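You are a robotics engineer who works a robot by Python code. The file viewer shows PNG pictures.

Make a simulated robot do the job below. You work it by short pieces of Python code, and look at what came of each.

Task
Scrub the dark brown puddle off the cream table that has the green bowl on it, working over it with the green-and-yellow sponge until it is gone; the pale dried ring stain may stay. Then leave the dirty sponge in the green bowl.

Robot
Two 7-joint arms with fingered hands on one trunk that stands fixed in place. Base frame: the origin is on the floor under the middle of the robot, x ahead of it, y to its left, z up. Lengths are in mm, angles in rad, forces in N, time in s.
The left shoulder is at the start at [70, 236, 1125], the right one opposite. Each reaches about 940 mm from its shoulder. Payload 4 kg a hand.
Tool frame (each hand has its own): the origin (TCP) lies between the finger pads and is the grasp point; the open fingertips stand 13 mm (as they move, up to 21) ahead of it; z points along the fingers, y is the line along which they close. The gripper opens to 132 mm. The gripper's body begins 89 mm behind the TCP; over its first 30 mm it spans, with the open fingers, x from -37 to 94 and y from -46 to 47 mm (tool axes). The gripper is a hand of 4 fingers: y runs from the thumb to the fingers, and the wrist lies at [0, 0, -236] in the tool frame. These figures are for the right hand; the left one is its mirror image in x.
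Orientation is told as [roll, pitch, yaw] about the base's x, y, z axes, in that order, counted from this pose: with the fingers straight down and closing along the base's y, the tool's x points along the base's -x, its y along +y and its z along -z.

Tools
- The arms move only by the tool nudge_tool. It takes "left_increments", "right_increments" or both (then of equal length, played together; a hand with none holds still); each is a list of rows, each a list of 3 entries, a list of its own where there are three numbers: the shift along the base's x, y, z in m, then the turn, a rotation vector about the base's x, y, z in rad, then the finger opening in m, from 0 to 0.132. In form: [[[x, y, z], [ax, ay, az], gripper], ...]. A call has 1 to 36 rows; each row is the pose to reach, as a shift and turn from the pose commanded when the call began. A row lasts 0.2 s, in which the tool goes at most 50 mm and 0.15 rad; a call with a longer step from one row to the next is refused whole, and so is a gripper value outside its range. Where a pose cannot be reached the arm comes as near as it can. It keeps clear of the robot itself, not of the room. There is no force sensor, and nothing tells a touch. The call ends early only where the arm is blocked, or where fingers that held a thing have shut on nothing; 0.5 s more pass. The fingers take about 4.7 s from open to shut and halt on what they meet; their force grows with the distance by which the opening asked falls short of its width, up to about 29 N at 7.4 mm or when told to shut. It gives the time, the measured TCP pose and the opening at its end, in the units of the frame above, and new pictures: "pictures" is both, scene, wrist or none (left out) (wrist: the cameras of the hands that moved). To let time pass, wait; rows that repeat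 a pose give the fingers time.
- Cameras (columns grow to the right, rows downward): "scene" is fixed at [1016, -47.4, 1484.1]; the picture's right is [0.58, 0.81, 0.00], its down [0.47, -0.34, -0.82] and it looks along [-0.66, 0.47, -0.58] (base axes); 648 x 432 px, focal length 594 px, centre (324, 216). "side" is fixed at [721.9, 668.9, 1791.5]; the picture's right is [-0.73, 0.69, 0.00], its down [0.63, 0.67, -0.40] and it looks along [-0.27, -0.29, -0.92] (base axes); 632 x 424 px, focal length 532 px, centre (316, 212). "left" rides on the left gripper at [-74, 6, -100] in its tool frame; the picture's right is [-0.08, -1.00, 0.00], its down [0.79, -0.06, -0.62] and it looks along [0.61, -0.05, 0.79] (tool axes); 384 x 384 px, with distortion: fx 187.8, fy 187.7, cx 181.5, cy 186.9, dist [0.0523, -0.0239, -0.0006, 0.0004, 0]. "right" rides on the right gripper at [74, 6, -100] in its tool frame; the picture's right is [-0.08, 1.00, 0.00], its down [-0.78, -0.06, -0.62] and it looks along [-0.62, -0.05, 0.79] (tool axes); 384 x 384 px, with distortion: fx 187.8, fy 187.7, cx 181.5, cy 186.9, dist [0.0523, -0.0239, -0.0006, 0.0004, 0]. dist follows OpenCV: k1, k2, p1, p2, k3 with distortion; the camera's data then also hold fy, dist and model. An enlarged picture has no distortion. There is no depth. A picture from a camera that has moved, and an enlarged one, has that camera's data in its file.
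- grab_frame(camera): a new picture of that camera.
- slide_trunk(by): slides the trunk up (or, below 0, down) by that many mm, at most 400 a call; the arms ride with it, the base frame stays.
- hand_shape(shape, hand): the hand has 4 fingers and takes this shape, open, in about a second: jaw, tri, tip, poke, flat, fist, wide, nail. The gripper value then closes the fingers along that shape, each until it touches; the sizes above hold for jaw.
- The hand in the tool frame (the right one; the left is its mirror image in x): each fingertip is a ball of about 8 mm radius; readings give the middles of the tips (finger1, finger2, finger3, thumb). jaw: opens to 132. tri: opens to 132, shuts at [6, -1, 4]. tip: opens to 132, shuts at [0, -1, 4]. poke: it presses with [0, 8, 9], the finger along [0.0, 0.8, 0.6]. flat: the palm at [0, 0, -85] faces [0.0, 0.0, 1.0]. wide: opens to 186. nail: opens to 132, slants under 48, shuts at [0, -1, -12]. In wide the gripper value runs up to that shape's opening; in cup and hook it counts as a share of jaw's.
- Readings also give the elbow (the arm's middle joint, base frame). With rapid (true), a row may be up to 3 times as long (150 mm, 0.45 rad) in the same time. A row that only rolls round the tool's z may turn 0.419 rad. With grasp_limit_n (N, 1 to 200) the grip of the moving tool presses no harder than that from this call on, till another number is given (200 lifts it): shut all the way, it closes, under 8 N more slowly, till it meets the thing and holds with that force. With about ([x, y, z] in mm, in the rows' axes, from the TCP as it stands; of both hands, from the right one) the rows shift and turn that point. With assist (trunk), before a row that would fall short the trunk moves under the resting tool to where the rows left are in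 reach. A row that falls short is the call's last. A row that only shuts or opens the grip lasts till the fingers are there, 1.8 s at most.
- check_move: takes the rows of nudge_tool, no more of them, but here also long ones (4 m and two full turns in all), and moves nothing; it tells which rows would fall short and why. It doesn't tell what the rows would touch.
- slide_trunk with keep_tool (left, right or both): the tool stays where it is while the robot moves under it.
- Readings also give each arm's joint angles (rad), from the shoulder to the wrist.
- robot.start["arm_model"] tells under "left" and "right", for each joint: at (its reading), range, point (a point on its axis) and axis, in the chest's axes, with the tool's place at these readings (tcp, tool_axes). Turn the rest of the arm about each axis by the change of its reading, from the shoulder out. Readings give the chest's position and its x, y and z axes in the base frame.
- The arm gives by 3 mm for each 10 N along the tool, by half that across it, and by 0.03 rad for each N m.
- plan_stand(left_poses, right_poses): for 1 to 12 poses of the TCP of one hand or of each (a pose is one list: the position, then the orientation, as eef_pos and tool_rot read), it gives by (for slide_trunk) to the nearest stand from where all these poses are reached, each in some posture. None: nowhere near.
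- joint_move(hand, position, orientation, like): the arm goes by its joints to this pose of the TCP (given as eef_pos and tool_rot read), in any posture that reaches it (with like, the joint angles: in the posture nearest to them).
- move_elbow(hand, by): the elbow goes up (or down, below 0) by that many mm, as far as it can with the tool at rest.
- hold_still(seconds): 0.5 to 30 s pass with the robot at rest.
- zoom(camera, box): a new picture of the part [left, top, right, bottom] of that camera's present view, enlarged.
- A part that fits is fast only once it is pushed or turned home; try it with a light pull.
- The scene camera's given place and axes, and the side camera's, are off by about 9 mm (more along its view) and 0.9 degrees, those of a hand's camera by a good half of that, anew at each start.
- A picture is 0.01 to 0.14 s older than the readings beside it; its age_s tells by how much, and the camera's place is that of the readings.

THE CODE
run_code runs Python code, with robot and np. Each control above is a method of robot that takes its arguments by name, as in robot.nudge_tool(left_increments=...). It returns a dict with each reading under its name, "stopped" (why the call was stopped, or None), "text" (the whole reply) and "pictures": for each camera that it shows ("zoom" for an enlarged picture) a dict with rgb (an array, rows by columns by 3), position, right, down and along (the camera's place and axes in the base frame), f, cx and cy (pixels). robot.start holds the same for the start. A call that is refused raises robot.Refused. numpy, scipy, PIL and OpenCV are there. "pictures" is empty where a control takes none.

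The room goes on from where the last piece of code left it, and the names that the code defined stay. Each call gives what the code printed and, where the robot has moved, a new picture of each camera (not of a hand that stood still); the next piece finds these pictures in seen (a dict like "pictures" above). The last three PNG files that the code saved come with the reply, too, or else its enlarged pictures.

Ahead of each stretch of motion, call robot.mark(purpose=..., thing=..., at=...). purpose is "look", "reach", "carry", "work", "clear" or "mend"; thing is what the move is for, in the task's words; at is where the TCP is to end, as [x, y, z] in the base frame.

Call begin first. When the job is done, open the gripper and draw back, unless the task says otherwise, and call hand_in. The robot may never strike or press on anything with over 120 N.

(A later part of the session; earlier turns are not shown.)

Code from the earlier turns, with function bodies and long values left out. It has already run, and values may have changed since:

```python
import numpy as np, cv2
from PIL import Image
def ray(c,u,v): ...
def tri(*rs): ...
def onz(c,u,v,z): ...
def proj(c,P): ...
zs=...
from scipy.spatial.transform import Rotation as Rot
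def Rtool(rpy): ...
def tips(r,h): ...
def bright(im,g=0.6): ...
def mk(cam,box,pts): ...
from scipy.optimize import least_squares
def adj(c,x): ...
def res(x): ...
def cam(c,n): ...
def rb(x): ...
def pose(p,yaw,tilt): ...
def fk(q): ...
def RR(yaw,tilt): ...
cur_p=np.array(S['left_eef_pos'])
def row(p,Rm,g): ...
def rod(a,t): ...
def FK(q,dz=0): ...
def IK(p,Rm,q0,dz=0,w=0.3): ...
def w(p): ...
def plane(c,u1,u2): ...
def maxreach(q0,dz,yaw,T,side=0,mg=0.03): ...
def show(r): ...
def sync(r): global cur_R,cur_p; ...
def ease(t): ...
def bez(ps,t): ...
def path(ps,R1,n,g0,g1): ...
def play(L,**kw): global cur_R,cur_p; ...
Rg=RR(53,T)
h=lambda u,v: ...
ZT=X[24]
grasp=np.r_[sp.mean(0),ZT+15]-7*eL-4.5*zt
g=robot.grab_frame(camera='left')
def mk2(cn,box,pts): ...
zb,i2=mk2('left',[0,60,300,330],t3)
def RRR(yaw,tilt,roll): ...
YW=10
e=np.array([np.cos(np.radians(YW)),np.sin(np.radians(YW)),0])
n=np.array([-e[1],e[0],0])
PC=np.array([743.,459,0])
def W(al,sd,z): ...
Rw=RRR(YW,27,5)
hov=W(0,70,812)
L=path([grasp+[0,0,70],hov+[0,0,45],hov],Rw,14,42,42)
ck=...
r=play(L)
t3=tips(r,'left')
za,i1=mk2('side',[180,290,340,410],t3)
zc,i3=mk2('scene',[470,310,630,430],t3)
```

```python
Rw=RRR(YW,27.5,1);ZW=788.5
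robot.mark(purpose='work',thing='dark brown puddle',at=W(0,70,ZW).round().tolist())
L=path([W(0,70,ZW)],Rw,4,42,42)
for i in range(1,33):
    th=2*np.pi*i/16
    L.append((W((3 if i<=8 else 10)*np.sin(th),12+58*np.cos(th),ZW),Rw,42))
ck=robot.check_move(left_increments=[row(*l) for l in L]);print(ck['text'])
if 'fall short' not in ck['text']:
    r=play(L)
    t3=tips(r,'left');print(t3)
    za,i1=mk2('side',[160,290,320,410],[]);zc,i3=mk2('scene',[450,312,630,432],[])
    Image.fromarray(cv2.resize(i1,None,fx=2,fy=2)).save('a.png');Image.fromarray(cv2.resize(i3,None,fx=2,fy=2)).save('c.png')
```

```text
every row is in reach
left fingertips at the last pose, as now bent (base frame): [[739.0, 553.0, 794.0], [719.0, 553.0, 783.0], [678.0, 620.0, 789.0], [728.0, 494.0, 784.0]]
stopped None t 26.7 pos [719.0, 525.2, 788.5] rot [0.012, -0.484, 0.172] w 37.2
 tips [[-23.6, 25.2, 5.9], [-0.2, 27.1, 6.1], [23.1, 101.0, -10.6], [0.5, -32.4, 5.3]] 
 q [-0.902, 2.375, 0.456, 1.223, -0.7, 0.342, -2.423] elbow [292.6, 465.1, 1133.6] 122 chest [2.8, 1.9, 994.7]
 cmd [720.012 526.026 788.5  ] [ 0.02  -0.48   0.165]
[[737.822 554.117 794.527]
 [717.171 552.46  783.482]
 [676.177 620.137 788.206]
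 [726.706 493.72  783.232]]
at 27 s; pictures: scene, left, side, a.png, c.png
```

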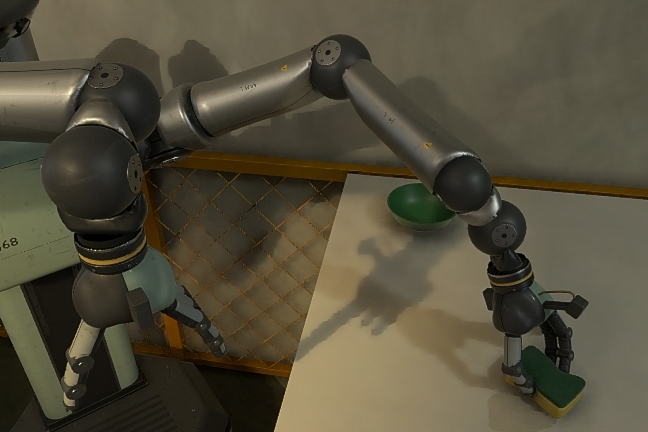

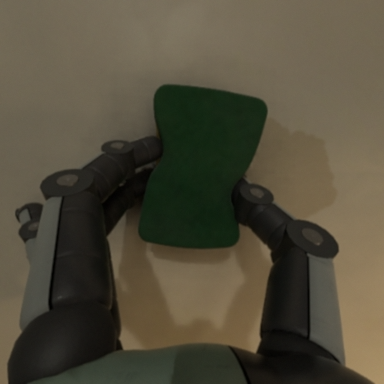

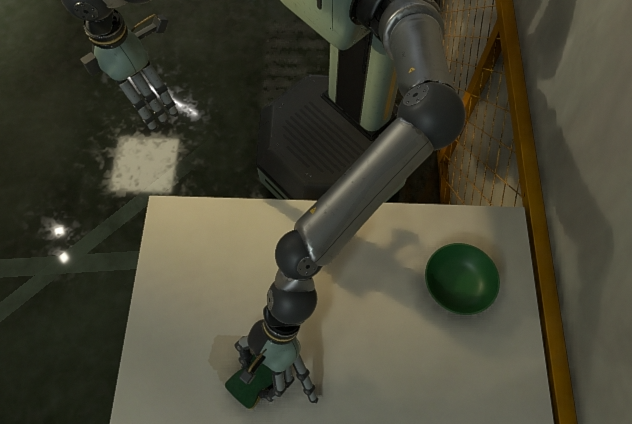

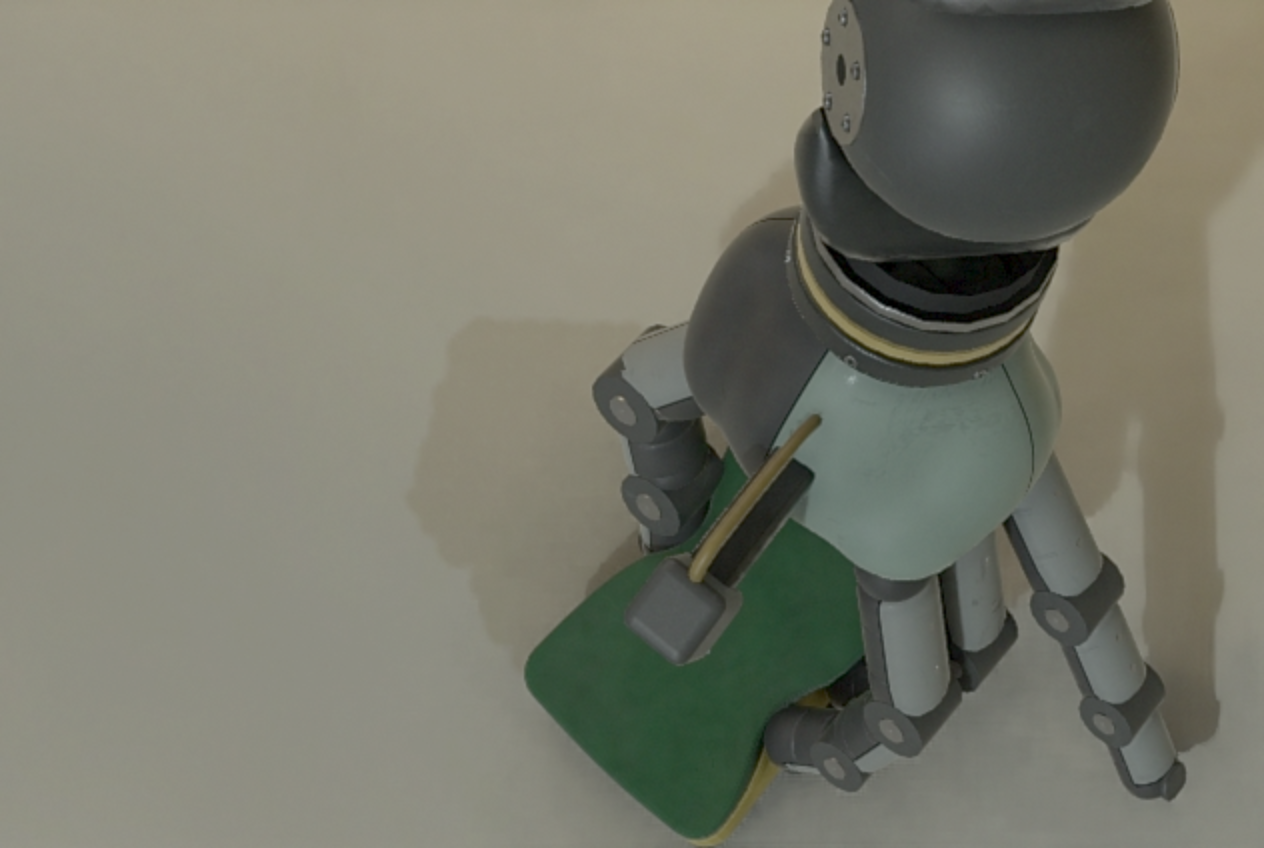

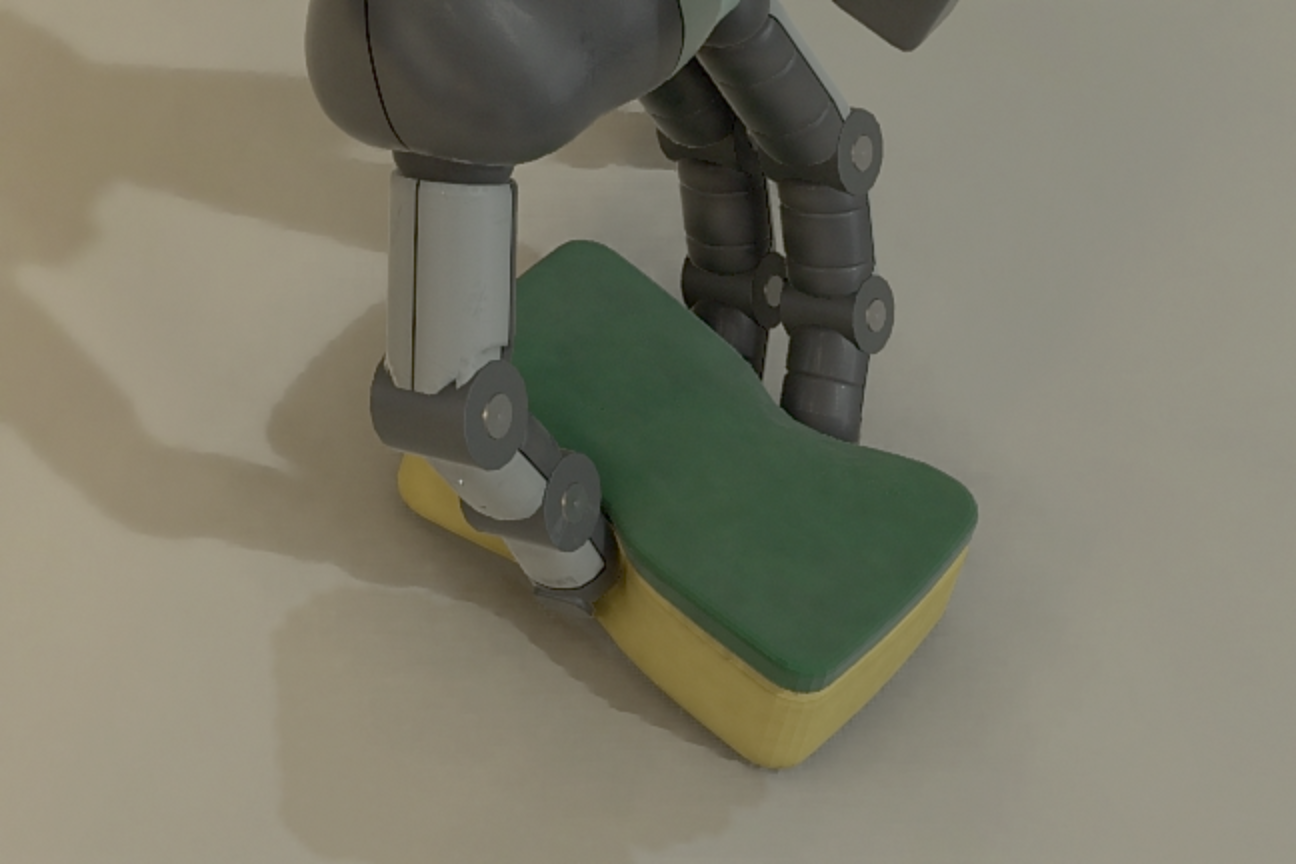

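```python
def rect(c,half=130,s=4,ctr=PC):
    gx,gy=np.meshgrid(np.arange(-half,half,1/s),np.arange(-half,half,1/s))
    Pw=ctr[None,None]+(-gy)[...,None]*e+(-gx)[...,None]*n+np.array([0,0,ZT])
    q=Pw-c['position'];d=q@c['along']
    return cv2.remap(c['rgb'],(c['cx']+c['f']*(q@c['right'])/d).astype(np.float32),(c['cy']+c['f']*(q@c['down'])/d).astype(np.float32),cv2.INTER_LINEAR)
def chroma(im):
    f=cv2.GaussianBlur(im.astype(np.float32),(0,0),2);return f[...,2]/(f[...,0]+1e-3)
def film(z):
    im=z['rgb'].astype(float);return im[220:270,230:280].mean((0,1))/im[220:270,140:190].mean((0,1))
za1,zc1=za,zc;print(film(za1))
robot.mark(purpose='work',thing='dark brown puddle',at=W(0,70,ZW).round().tolist())
ZW=787.5
L=[]
for i in range(1,37):
    th=2*np.pi*i/12
    L.append((W((12,-12,4)[(i-1)//12]*np.sin(th),12+58*np.cos(th),ZW),Rw,42))
ck=robot.check_move(left_increments=[row(*l) for l in L]);print(ck['text'])
if 'fall short' not in ck['text']:
    r=play(L)
    t3=tips(r,'left');print(t3)
    za,i1=mk2('side',[160,290,320,410],[]);zc,i3=mk2('scene',[450,312,630,432],[]);print(film(za))
    Image.fromarray(cv2.resize(i1,None,fx=2,fy=2)).save('a.png');Image.fromarray(cv2.resize(i3,None,fx=2,fy=2)).save('c.png')
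```

```text
[0.909 0.875 0.816]
every row is in reach
left fingertips at the last pose, as now bent (base frame): [[739.0, 554.0, 793.0], [719.0, 553.0, 782.0], [678.0, 620.0, 788.0], [729.0, 493.0, 782.0]]
stopped None t 34.4 pos [721.5, 524.5, 789.0] rot [0.012, -0.483, 0.17] w 37.2
 tips [[-23.6, 25.2, 5.9], [-0.2, 27.1, 6.1], [23.1, 101.0, -10.6], [0.5, -32.4, 5.3]] 
 q [-0.909, 2.377, 0.463, 1.22, -0.703, 0.34, -2.426] elbow [288.3, 465.6, 1131.0] 125 chest [2.7, 1.7, 994.4]
 cmd [720.012 526.026 787.5  ] [ 0.02  -0.48   0.165]
[[740.386 553.38  795.004]
 [719.721 551.763 783.979]
 [678.866 619.522 788.732]
 [729.138 493.004 783.73 ]]
[0.934 0.913 0.878]
at 34 s; pictures: scene, side, a.png, c.png
```

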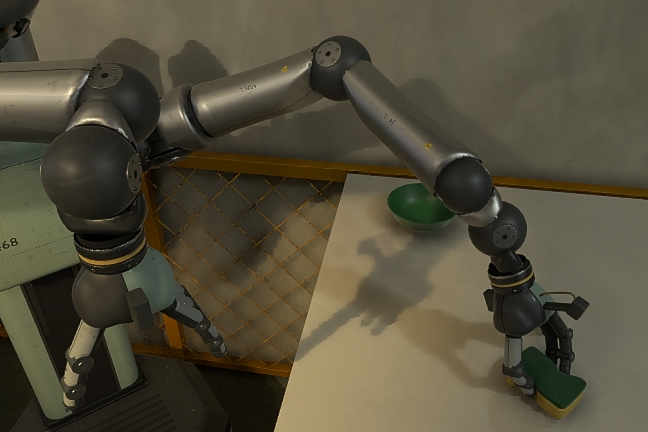

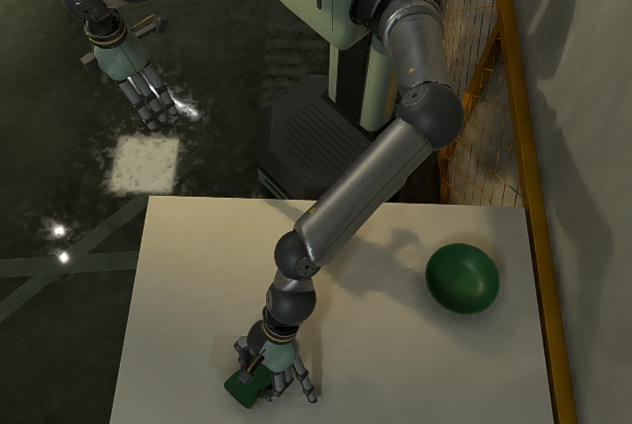

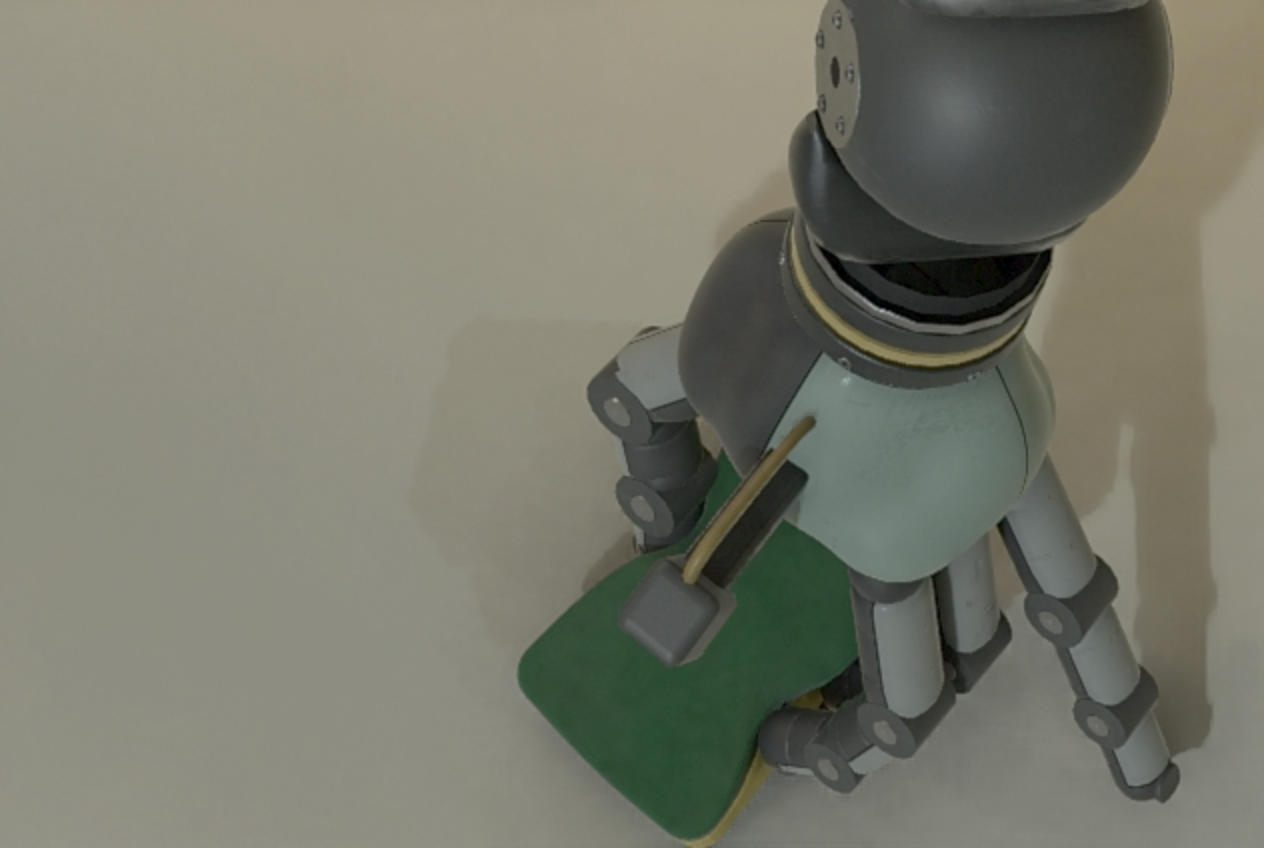

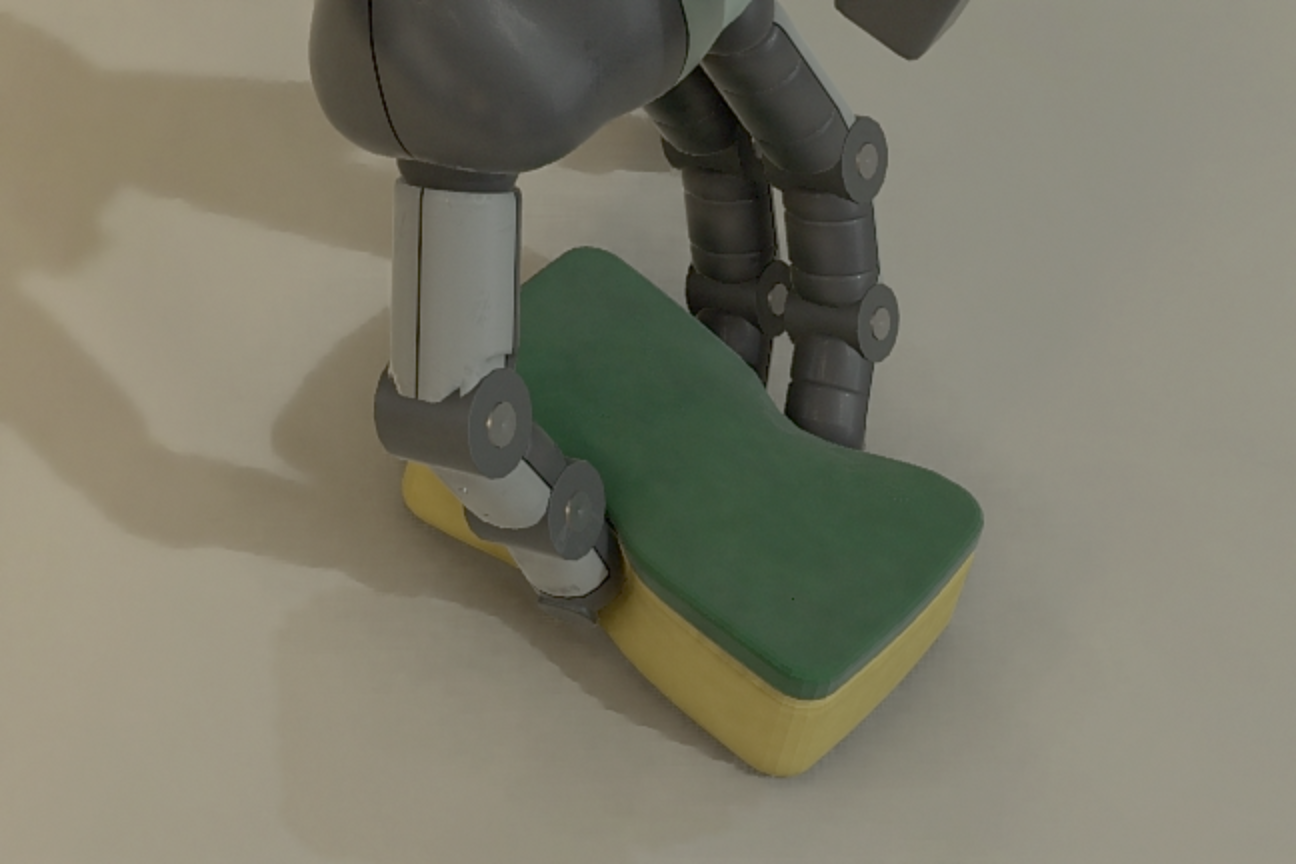

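```python
import time
za2=za
def edge(z):
    im=z['rgb'].astype(float);return im[225:265,218:234].mean((0,1))/im[225:265,182:198].mean((0,1)), im[225:265,182:198].mean((0,1))/im[225:265,146:162].mean((0,1))
print(edge(za1),edge(za2))
time.sleep(3)
zz=robot.zoom(camera='side',box=[160,290,320,410]);za3=cam(zz['pictures']['zoom'],'side');print(edge(za3),film(za3))
ims=[np.clip((chroma(z['rgb'])-0.6)/0.35*255,0,255).astype(np.uint8) for z in (za1,za2,za3)]
Image.fromarray(np.vstack(ims)).save('a.png')
```

```text
(array([0.924, 0.888, 0.831]), array([1.005, 1.004, 1.007])) (array([0.952, 0.933, 0.898]), array([1.006, 1.002, 1.006]))
(array([0.953, 0.935, 0.897]), array([1.006, 1.003, 1.005])) [0.934 0.913 0.878]
at 34 s; pictures: a.png
```

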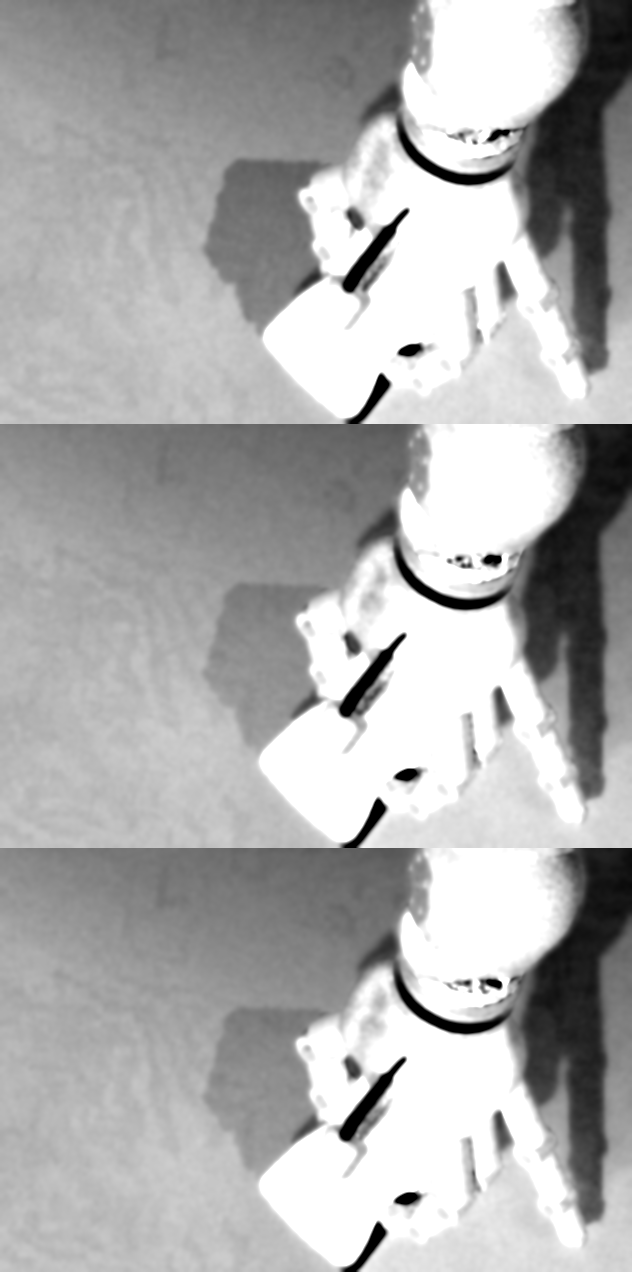

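```python
robot.mark(purpose='work',thing='dark brown puddle',at=W(0,70,ZW).round().tolist())
L=[]
for i in range(1,37):
    th=2*np.pi*i/12
    top=70 if (i<=6 or i>=30) else 50
    L.append((W((-12,12,-4)[(i-1)//12]*np.sin(th),(top-46)/2+(top+46)/2*np.cos(th),ZW),Rw,42))
ck=robot.check_move(left_increments=[row(*l) for l in L]);print(ck['text'])
if 'fall short' not in ck['text']:
    r=play(L)
    za,i1=mk2('side',[160,290,320,410],[]);zc,i3=mk2('scene',[450,312,630,432],[]);print(edge(za));za4=za
    Image.fromarray(cv2.resize(i1,None,fx=2,fy=2)).save('a.png');Image.fromarray(cv2.resize(i3,None,fx=2,fy=2)).save('c.png')
    Image.fromarray(np.clip((chroma(za['rgb'])-0.6)/0.35*255,0,255).astype(np.uint8)).save('b.png')
```

```text
every row is in reach
left fingertips at the last pose, as now bent (base frame): [[739.0, 554.0, 793.0], [719.0, 553.0, 782.0], [678.0, 620.0, 788.0], [729.0, 493.0, 782.0]]
stopped None t 41.9 pos [721.8, 524.4, 789.2] rot [0.012, -0.483, 0.17] w 37.3
 tips [[-23.6, 25.2, 5.9], [-0.2, 27.1, 6.1], [23.1, 101.0, -10.6], [0.5, -32.4, 5.3]] 
 q [-0.911, 2.374, 0.471, 1.218, -0.709, 0.339, -2.429] elbow [293.6, 463.7, 1133.3] 120 chest [3.9, 1.7, 993.2]
 cmd [720.012 526.026 787.5  ] [ 0.02  -0.48   0.165]
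(array([0.979, 0.968, 0.948]), array([1.005, 1.003, 1.006]))
at 42 s; pictures: scene, side, a.png, c.png, b.png
```

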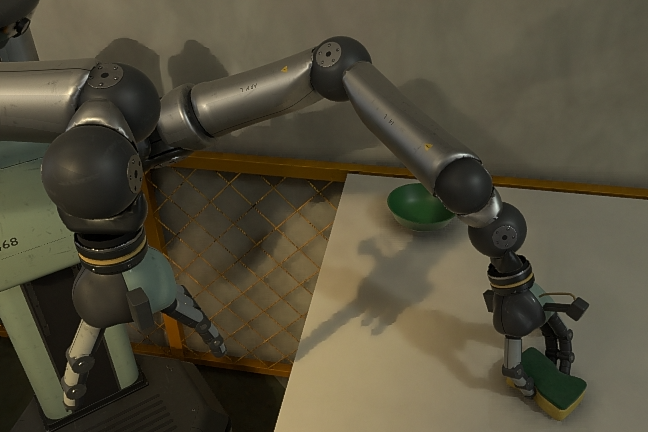

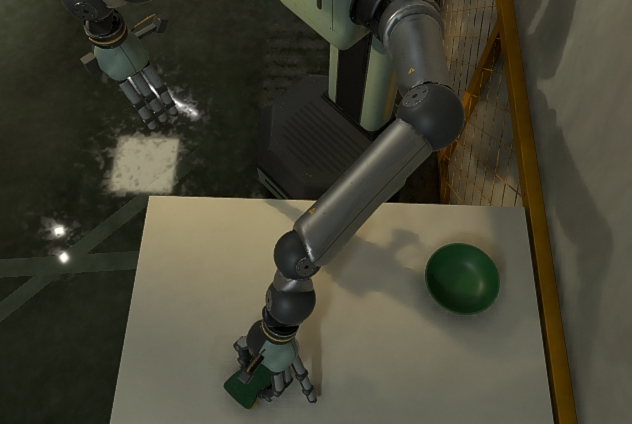

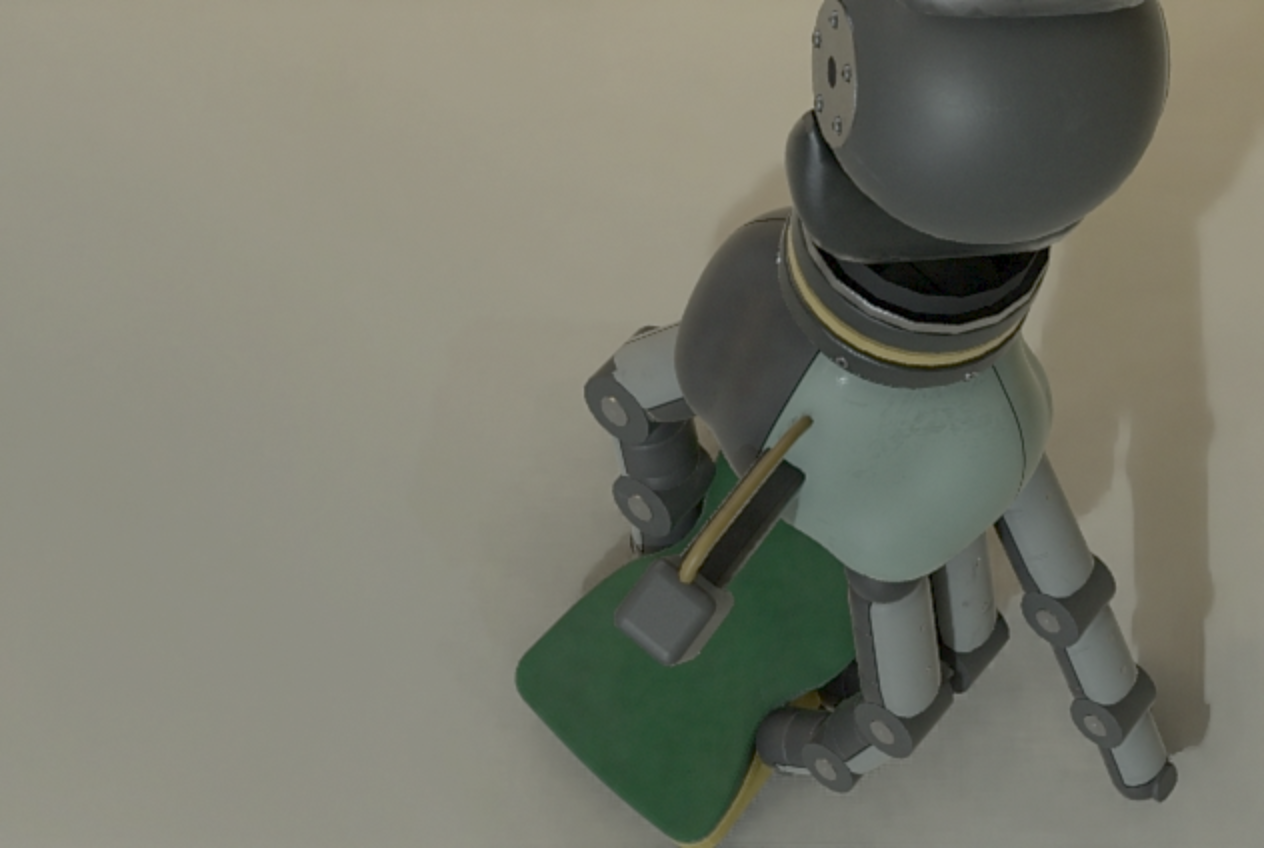

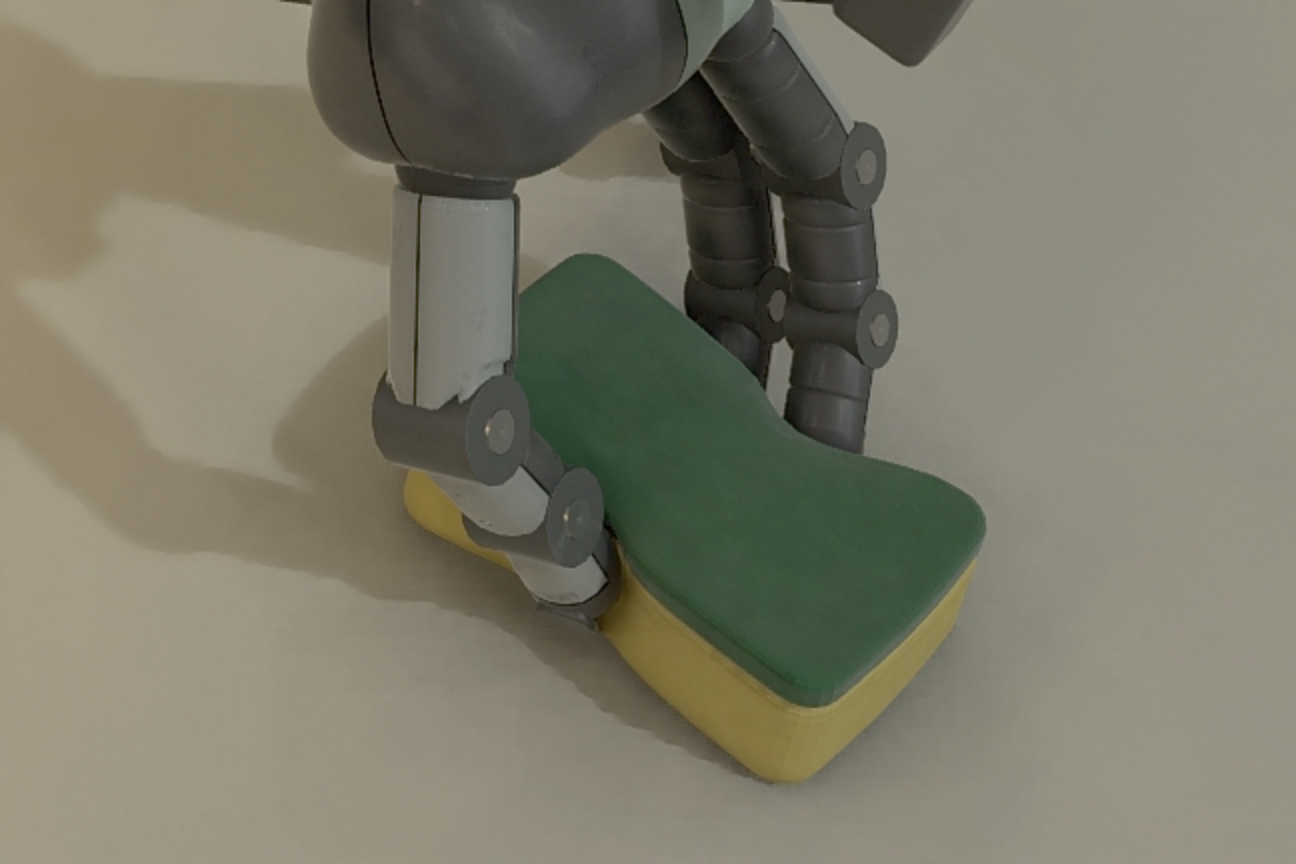

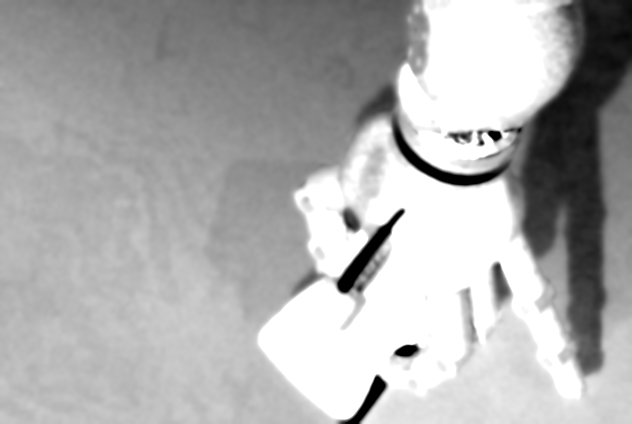

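```python
robot.mark(purpose='work',thing='dark brown puddle',at=W(0,70,ZW).round().tolist())
L=[]
for i in range(1,25):
    th=2*np.pi*i/12
    top=70 if (i<=6 or i>=18) else 50
    L.append((W((8,-8)[(i-1)//12]*np.sin(th),(top-46)/2+(top+46)/2*np.cos(th),ZW+0.5),Rw,42))
r=play(L)
za,i1=mk2('side',[160,290,320,410],[]);print(edge(za));za5=za
Image.fromarray(cv2.resize(i1,None,fx=2,fy=2)).save('a.png')
Image.fromarray(np.clip((chroma(za['rgb'])-0.6)/0.35*255,0,255).astype(np.uint8)).save('b.png')
c1=cam(zs[0]['pictures']['zoom'],'side');c2=cam(zs[1]['pictures']['zoom'],'scene')
BW=least_squares(rb,[330,650,820,70]).x;print('bowl',BW)
for yaw in (53,70,85,100):
    Rb=RRR(yaw,28,0);eb=np.array([np.cos(np.radians(yaw)),np.sin(np.radians(yaw)),0])
    hb=np.r_[BW[:2],865]-9*eb
    L=path([cur_p+[0,0,90],hb+[120,-10,30],hb],Rb,10,42,42)+[(hb-[0,0,50],Rb,42)]
    q=np.array(r['left_joint angles']);ws=[]
    for p,Rm,_ in L:
        q,er=IK(p,Rm,q,-129);ws.append(round(w(FK(q,-129)[2][3])))
    print(yaw,q.round(2),round(er,2),ws,FK(q,-129)[2][3].round())
```

```text
stopped None t 47.2 pos [720.5, 524.8, 787.8] rot [0.014, -0.484, 0.171] w 37.2
 tips [[-23.6, 25.2, 5.9], [-0.2, 27.1, 6.1], [23.1, 101.0, -10.6], [0.5, -32.4, 5.3]] 
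 q [-0.915, 2.37, 0.476, 1.218, -0.712, 0.333, -2.433] elbow [292.4, 468.3, 1132.1] 124 chest [4.2, 1.8, 995.0]
 cmd [720.012 526.026 788.   ] [ 0.02  -0.48   0.165]
(array([0.98 , 0.971, 0.947]), array([1.005, 1.002, 1.007]))
bowl [321.174 656.456 817.507  71.347]
53 [ 0.79  2.21 -0.86  2.17 -1.12 -0.06 -2.02] 0.0 [119, 124, 147, 196, 264, 331, 372, 394, 403, 406, 409] [ -50.  528. 1142.]
70 [ 0.63  2.12 -0.67  2.15 -1.32 -0.11 -1.63] 0.0 [118, 122, 141, 184, 246, 309, 351, 374, 384, 386, 388] [  -7.  542. 1143.]
85 [ 0.33  2.14 -0.47  2.09 -1.36 -0.05 -1.31] 0.0 [118, 120, 136, 173, 228, 285, 320, 339, 347, 349, 352] [  39.  536. 1168.]
100 [ 0.08  2.19 -0.31  2.01 -1.37  0.05 -1.04] 0.0 [117, 118, 130, 161, 208, 257, 284, 300, 306, 307, 310] [  84.  523. 1191.]
at 47 s; pictures: scene, side, a.png, b.png
```

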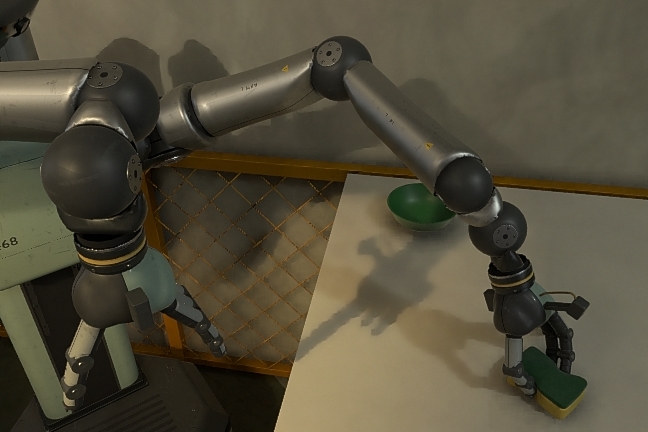

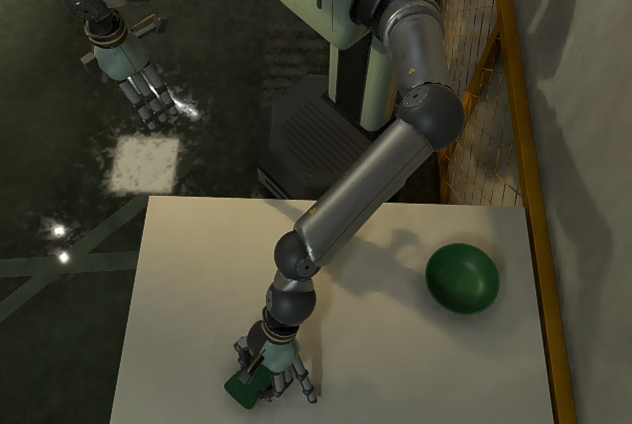

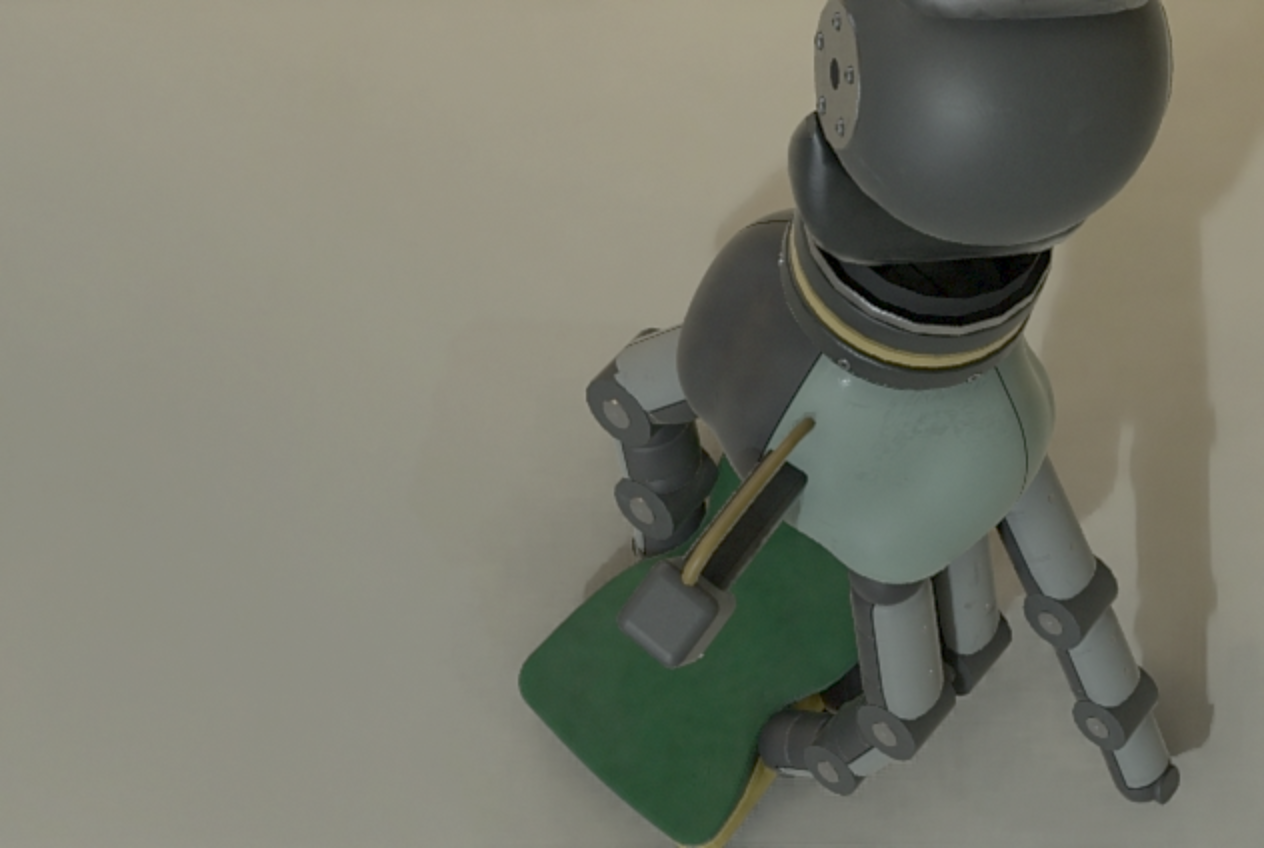

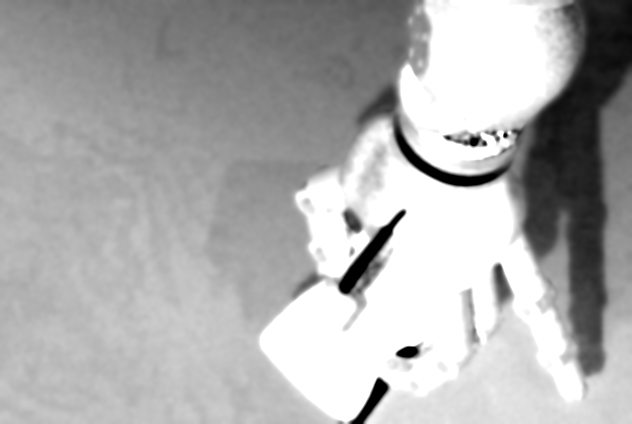

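```python
yaw=103
Rb=RRR(yaw,27.5,1);eb=np.array([np.cos(np.radians(yaw)),np.sin(np.radians(yaw)),0]);nb=np.array([-eb[1],eb[0],0])
hb=np.r_[BW[:2],858]-9*eb+3*nb
robot.mark(purpose='carry',thing='dirty sponge to the green bowl',at=[round(hb[0]),round(hb[1]),812])
L=path([cur_p+[0,0,100],hb+[120,-10,35],hb],Rb,20,42,42)
ck=robot.check_move(left_increments=[row(*l) for l in L]+[row(hb-[0,0,55],Rb,42)]);print(ck['text'])
if 'fall short' not in ck['text']:
    r=play(L);t3=tips(r,'left');print(t3)
    za,i1=mk2('side',[160,290,320,410],[]);print(edge(za));za6=za
    zd,i2=mk2('side',[110,250,370,424],[])
    Image.fromarray(np.vstack([i2,np.repeat(np.clip((chroma(zd['rgb'])-0.6)/0.35*255,0,255).astype(np.uint8)[...,None],3,2)])).save('a.png')
    zb,i3=mk2('left',[70,30,330,290],[BW[:3]]);Image.fromarray(cv2.resize(i3,None,fx=2,fy=2)).save('b.png')
    zc,i4=mk2('scene',[350,135,500,240],[BW[:3]]);Image.fromarray(cv2.resize(i4,None,fx=2,fy=2)).save('c.png')
```

```text
every row is in reach
left fingertips at the last pose, as now bent (base frame): [[292.0, 663.0, 809.0], [294.0, 643.0, 798.0], [229.0, 599.0, 804.0], [353.0, 656.0, 798.0]]
stopped None t 51.4 pos [320.7, 646.3, 858.8] rot [0.022, -0.482, 1.79] w 37.2
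 tips [[-23.6, 25.2, 5.9], [-0.2, 27.1, 6.1], [23.1, 101.0, -10.6], [0.5, -32.4, 5.3]] 
 q [0.038, 2.381, -0.328, 1.983, -1.286, 0.241, -1.028] elbow [91.3, 482.8, 1242.3] 277 chest [3.7, 2.8, 994.8]
 cmd [320.275 647.012 858.   ] [ 0.02  -0.48   1.789]
[[290.896 663.622 865.004]
 [293.531 643.042 854.017]
 [228.111 598.615 859.451]
 [351.694 655.606 853.242]]
(array([0.987, 0.974, 0.954]), array([1.006, 1.005, 1.008]))
at 51 s; pictures: scene, left, side, a.png, b.png, c.png
```

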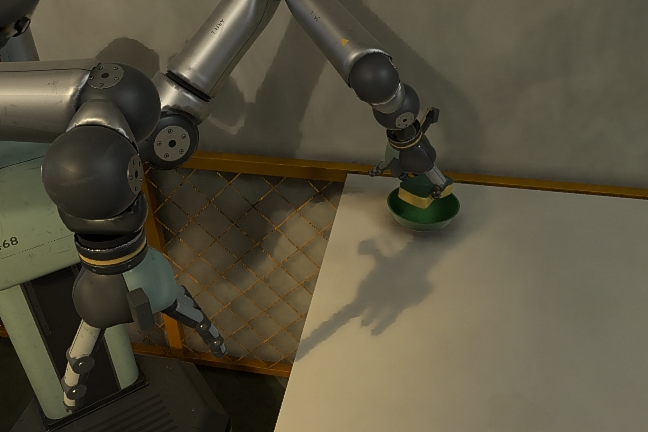

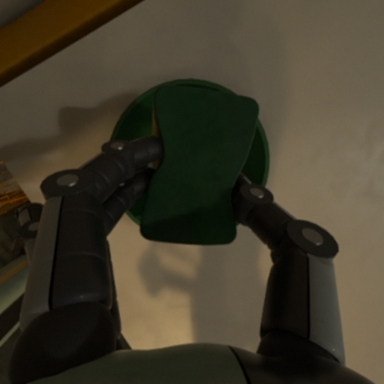

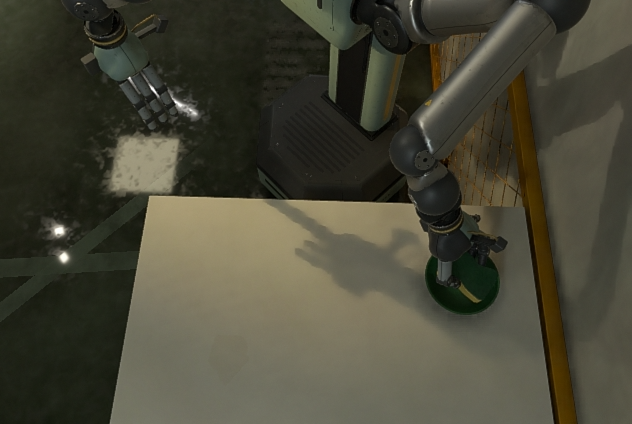

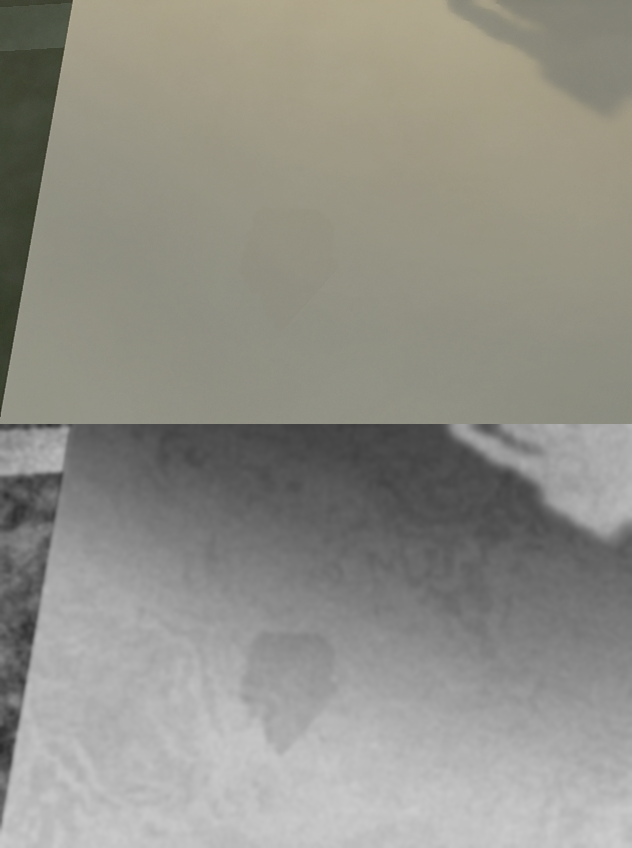

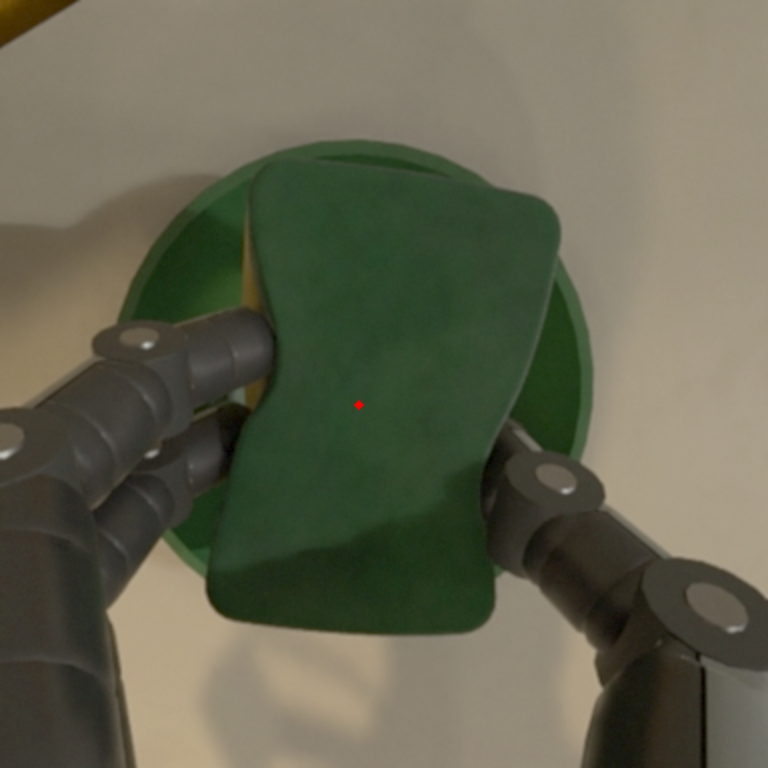

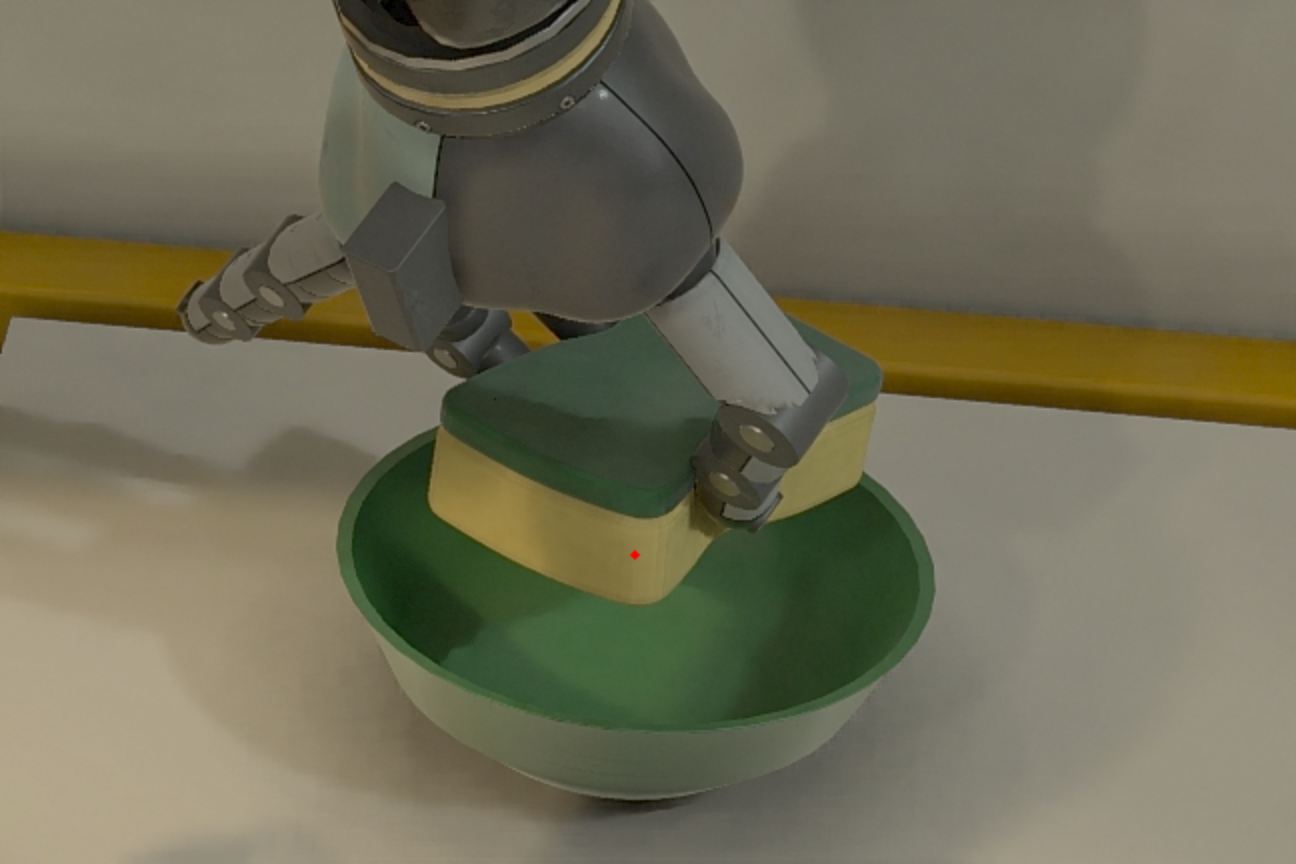

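```python
cor=[onz(zb,u/2,v/2,858.8+11) for u,v in ((246,150),(566,198),(497,636),(203,620))];print(np.array(cor),np.mean(cor,0))
print(tri(ray(zb,490/2,625/2),ray(zc,665/2,492/2)),tri(ray(zb,212/2,608/2),ray(zc,445/2,398/2)),tri(ray(zb,554/2,206/2),ray(zc,880/2,372/2)))
rim=[onz(zb,u/2,v/2,BW[2])[:2] for u,v in ((355,139),(593,380),(122,325),(195,205),(470,170),(578,472),(180,562))]
print(least_squares(lambda x:[np.linalg.norm(p-x[:2])-x[2] for p in rim],[320,655,70]).x)
im=cv2.resize(i4,None,fx=2,fy=2)
for rad,z_,col in ((71.3,817.5,(255,0,0)),(62,795,(0,0,255)),(48,780,(255,255,0)),(33,772.5,(255,0,255))):
    for t in np.linspace(0,2*np.pi,90):
        q=proj(zc,[BW[0]+rad*np.cos(t),BW[1]+rad*np.sin(t),z_])*2;cv2.circle(im,(int(q[0]),int(q[1])),1,col,-1)
Image.fromarray(im).save('a.png')
```

```text
[[282.295 698.578 869.8  ]
 [342.979 708.677 869.8  ]
 [361.37  619.79  869.8  ]
 [298.652 605.026 869.8  ]] [321.324 658.018 869.8  ]
(array([359.9, 622.7, 869.8]), [1.3, 1.3]) (array([300.6, 609. , 869.8]), [1.0, 1.0]) (array([343.7, 709.5, 861.7]), [0.1, 0.1])
[320.197 655.904  71.4  ]
at 51 s; pictures: a.png
```

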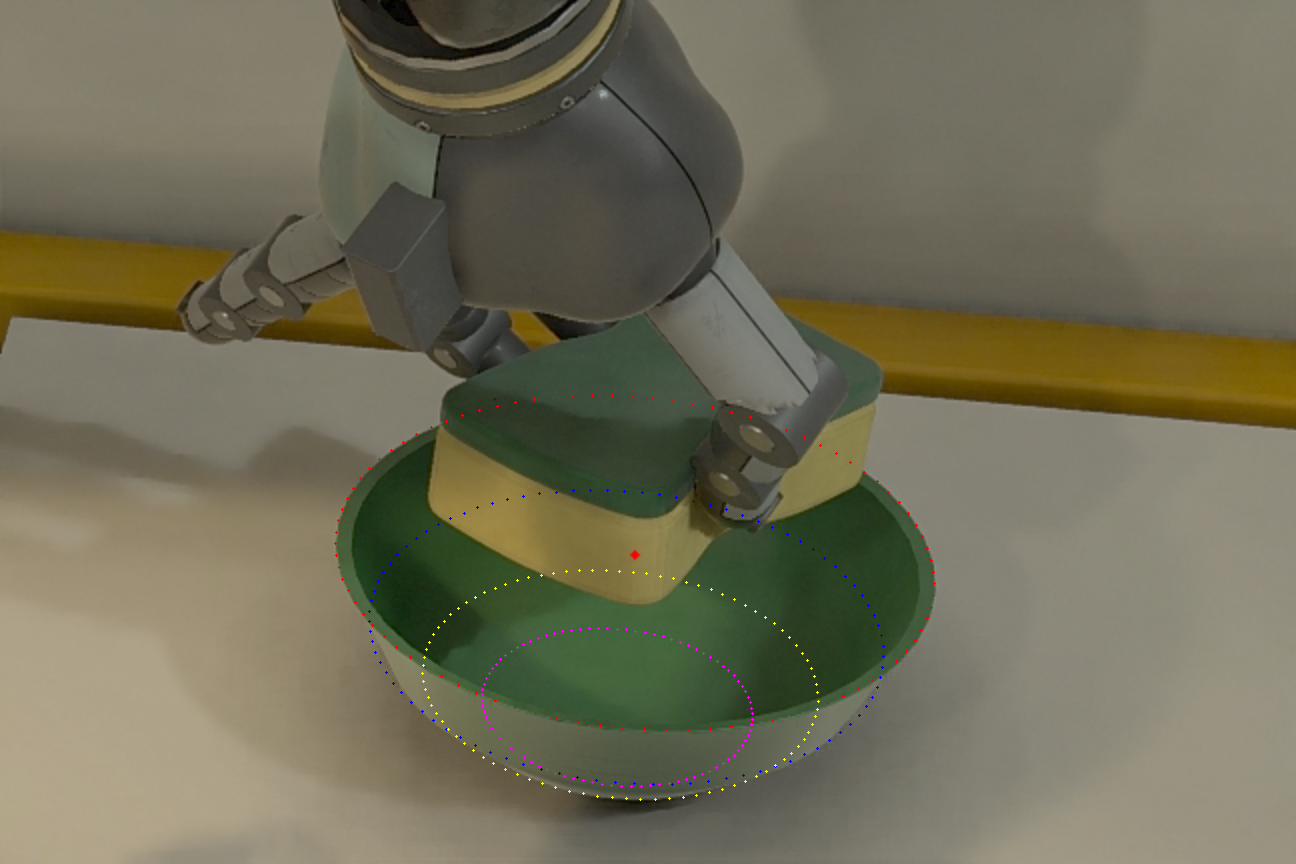

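```python
put=np.r_[hb[:2]+[-0.8,-2],814.5]
robot.mark(purpose='carry',thing='dirty sponge into the green bowl',at=put.round().tolist())
r=play(path([put],Rb,6,42,42))
up=put+[0,0,130]-45*eb+[25,0,0]
robot.mark(purpose='clear',thing='dirty sponge in the green bowl',at=up.round().tolist())
r=play([(put,Rb,76)]);print(tips(r,'left'))
```

```text
stopped None t 52.8 pos [319.9, 642.2, 814.4] rot [0.023, -0.482, 1.788] w 37.2
 tips [[-23.6, 25.2, 5.9], [-0.2, 27.1, 6.1], [23.1, 101.0, -10.6], [0.5, -32.4, 5.3]] 
 q [-0.01, 2.314, -0.346, 2.016, -1.248, 0.15, -0.965] elbow [102.5, 496.7, 1219.9] 279 chest [3.7, 2.7, 994.8]
 cmd [319.475 645.012 814.5  ] [ 0.02  -0.48   1.789]
stopped None t 54.0 pos [320.1, 642.3, 814.6] rot [0.023, -0.482, 1.788] w 76.9
 tips [[-22.8, 45.7, 5.0], [0.0, 46.7, 5.1], [23.3, 102.9, -12.1], [-0.4, -47.4, 3.2]] 
 q [-0.01, 2.314, -0.346, 2.016, -1.248, 0.15, -0.965] elbow [102.5, 496.7, 1219.9] 279 chest [3.7, 2.6, 994.8]
 cmd [319.475 645.012 814.5  ] [ 0.02  -0.48   1.789]
[[270.625 653.944 821.671]
 [273.993 634.035 811.034]
 [225.81  593.484 816.615]
 [365.797 654.784 810.985]]
at 54 s; pictures: scene, left, side
```

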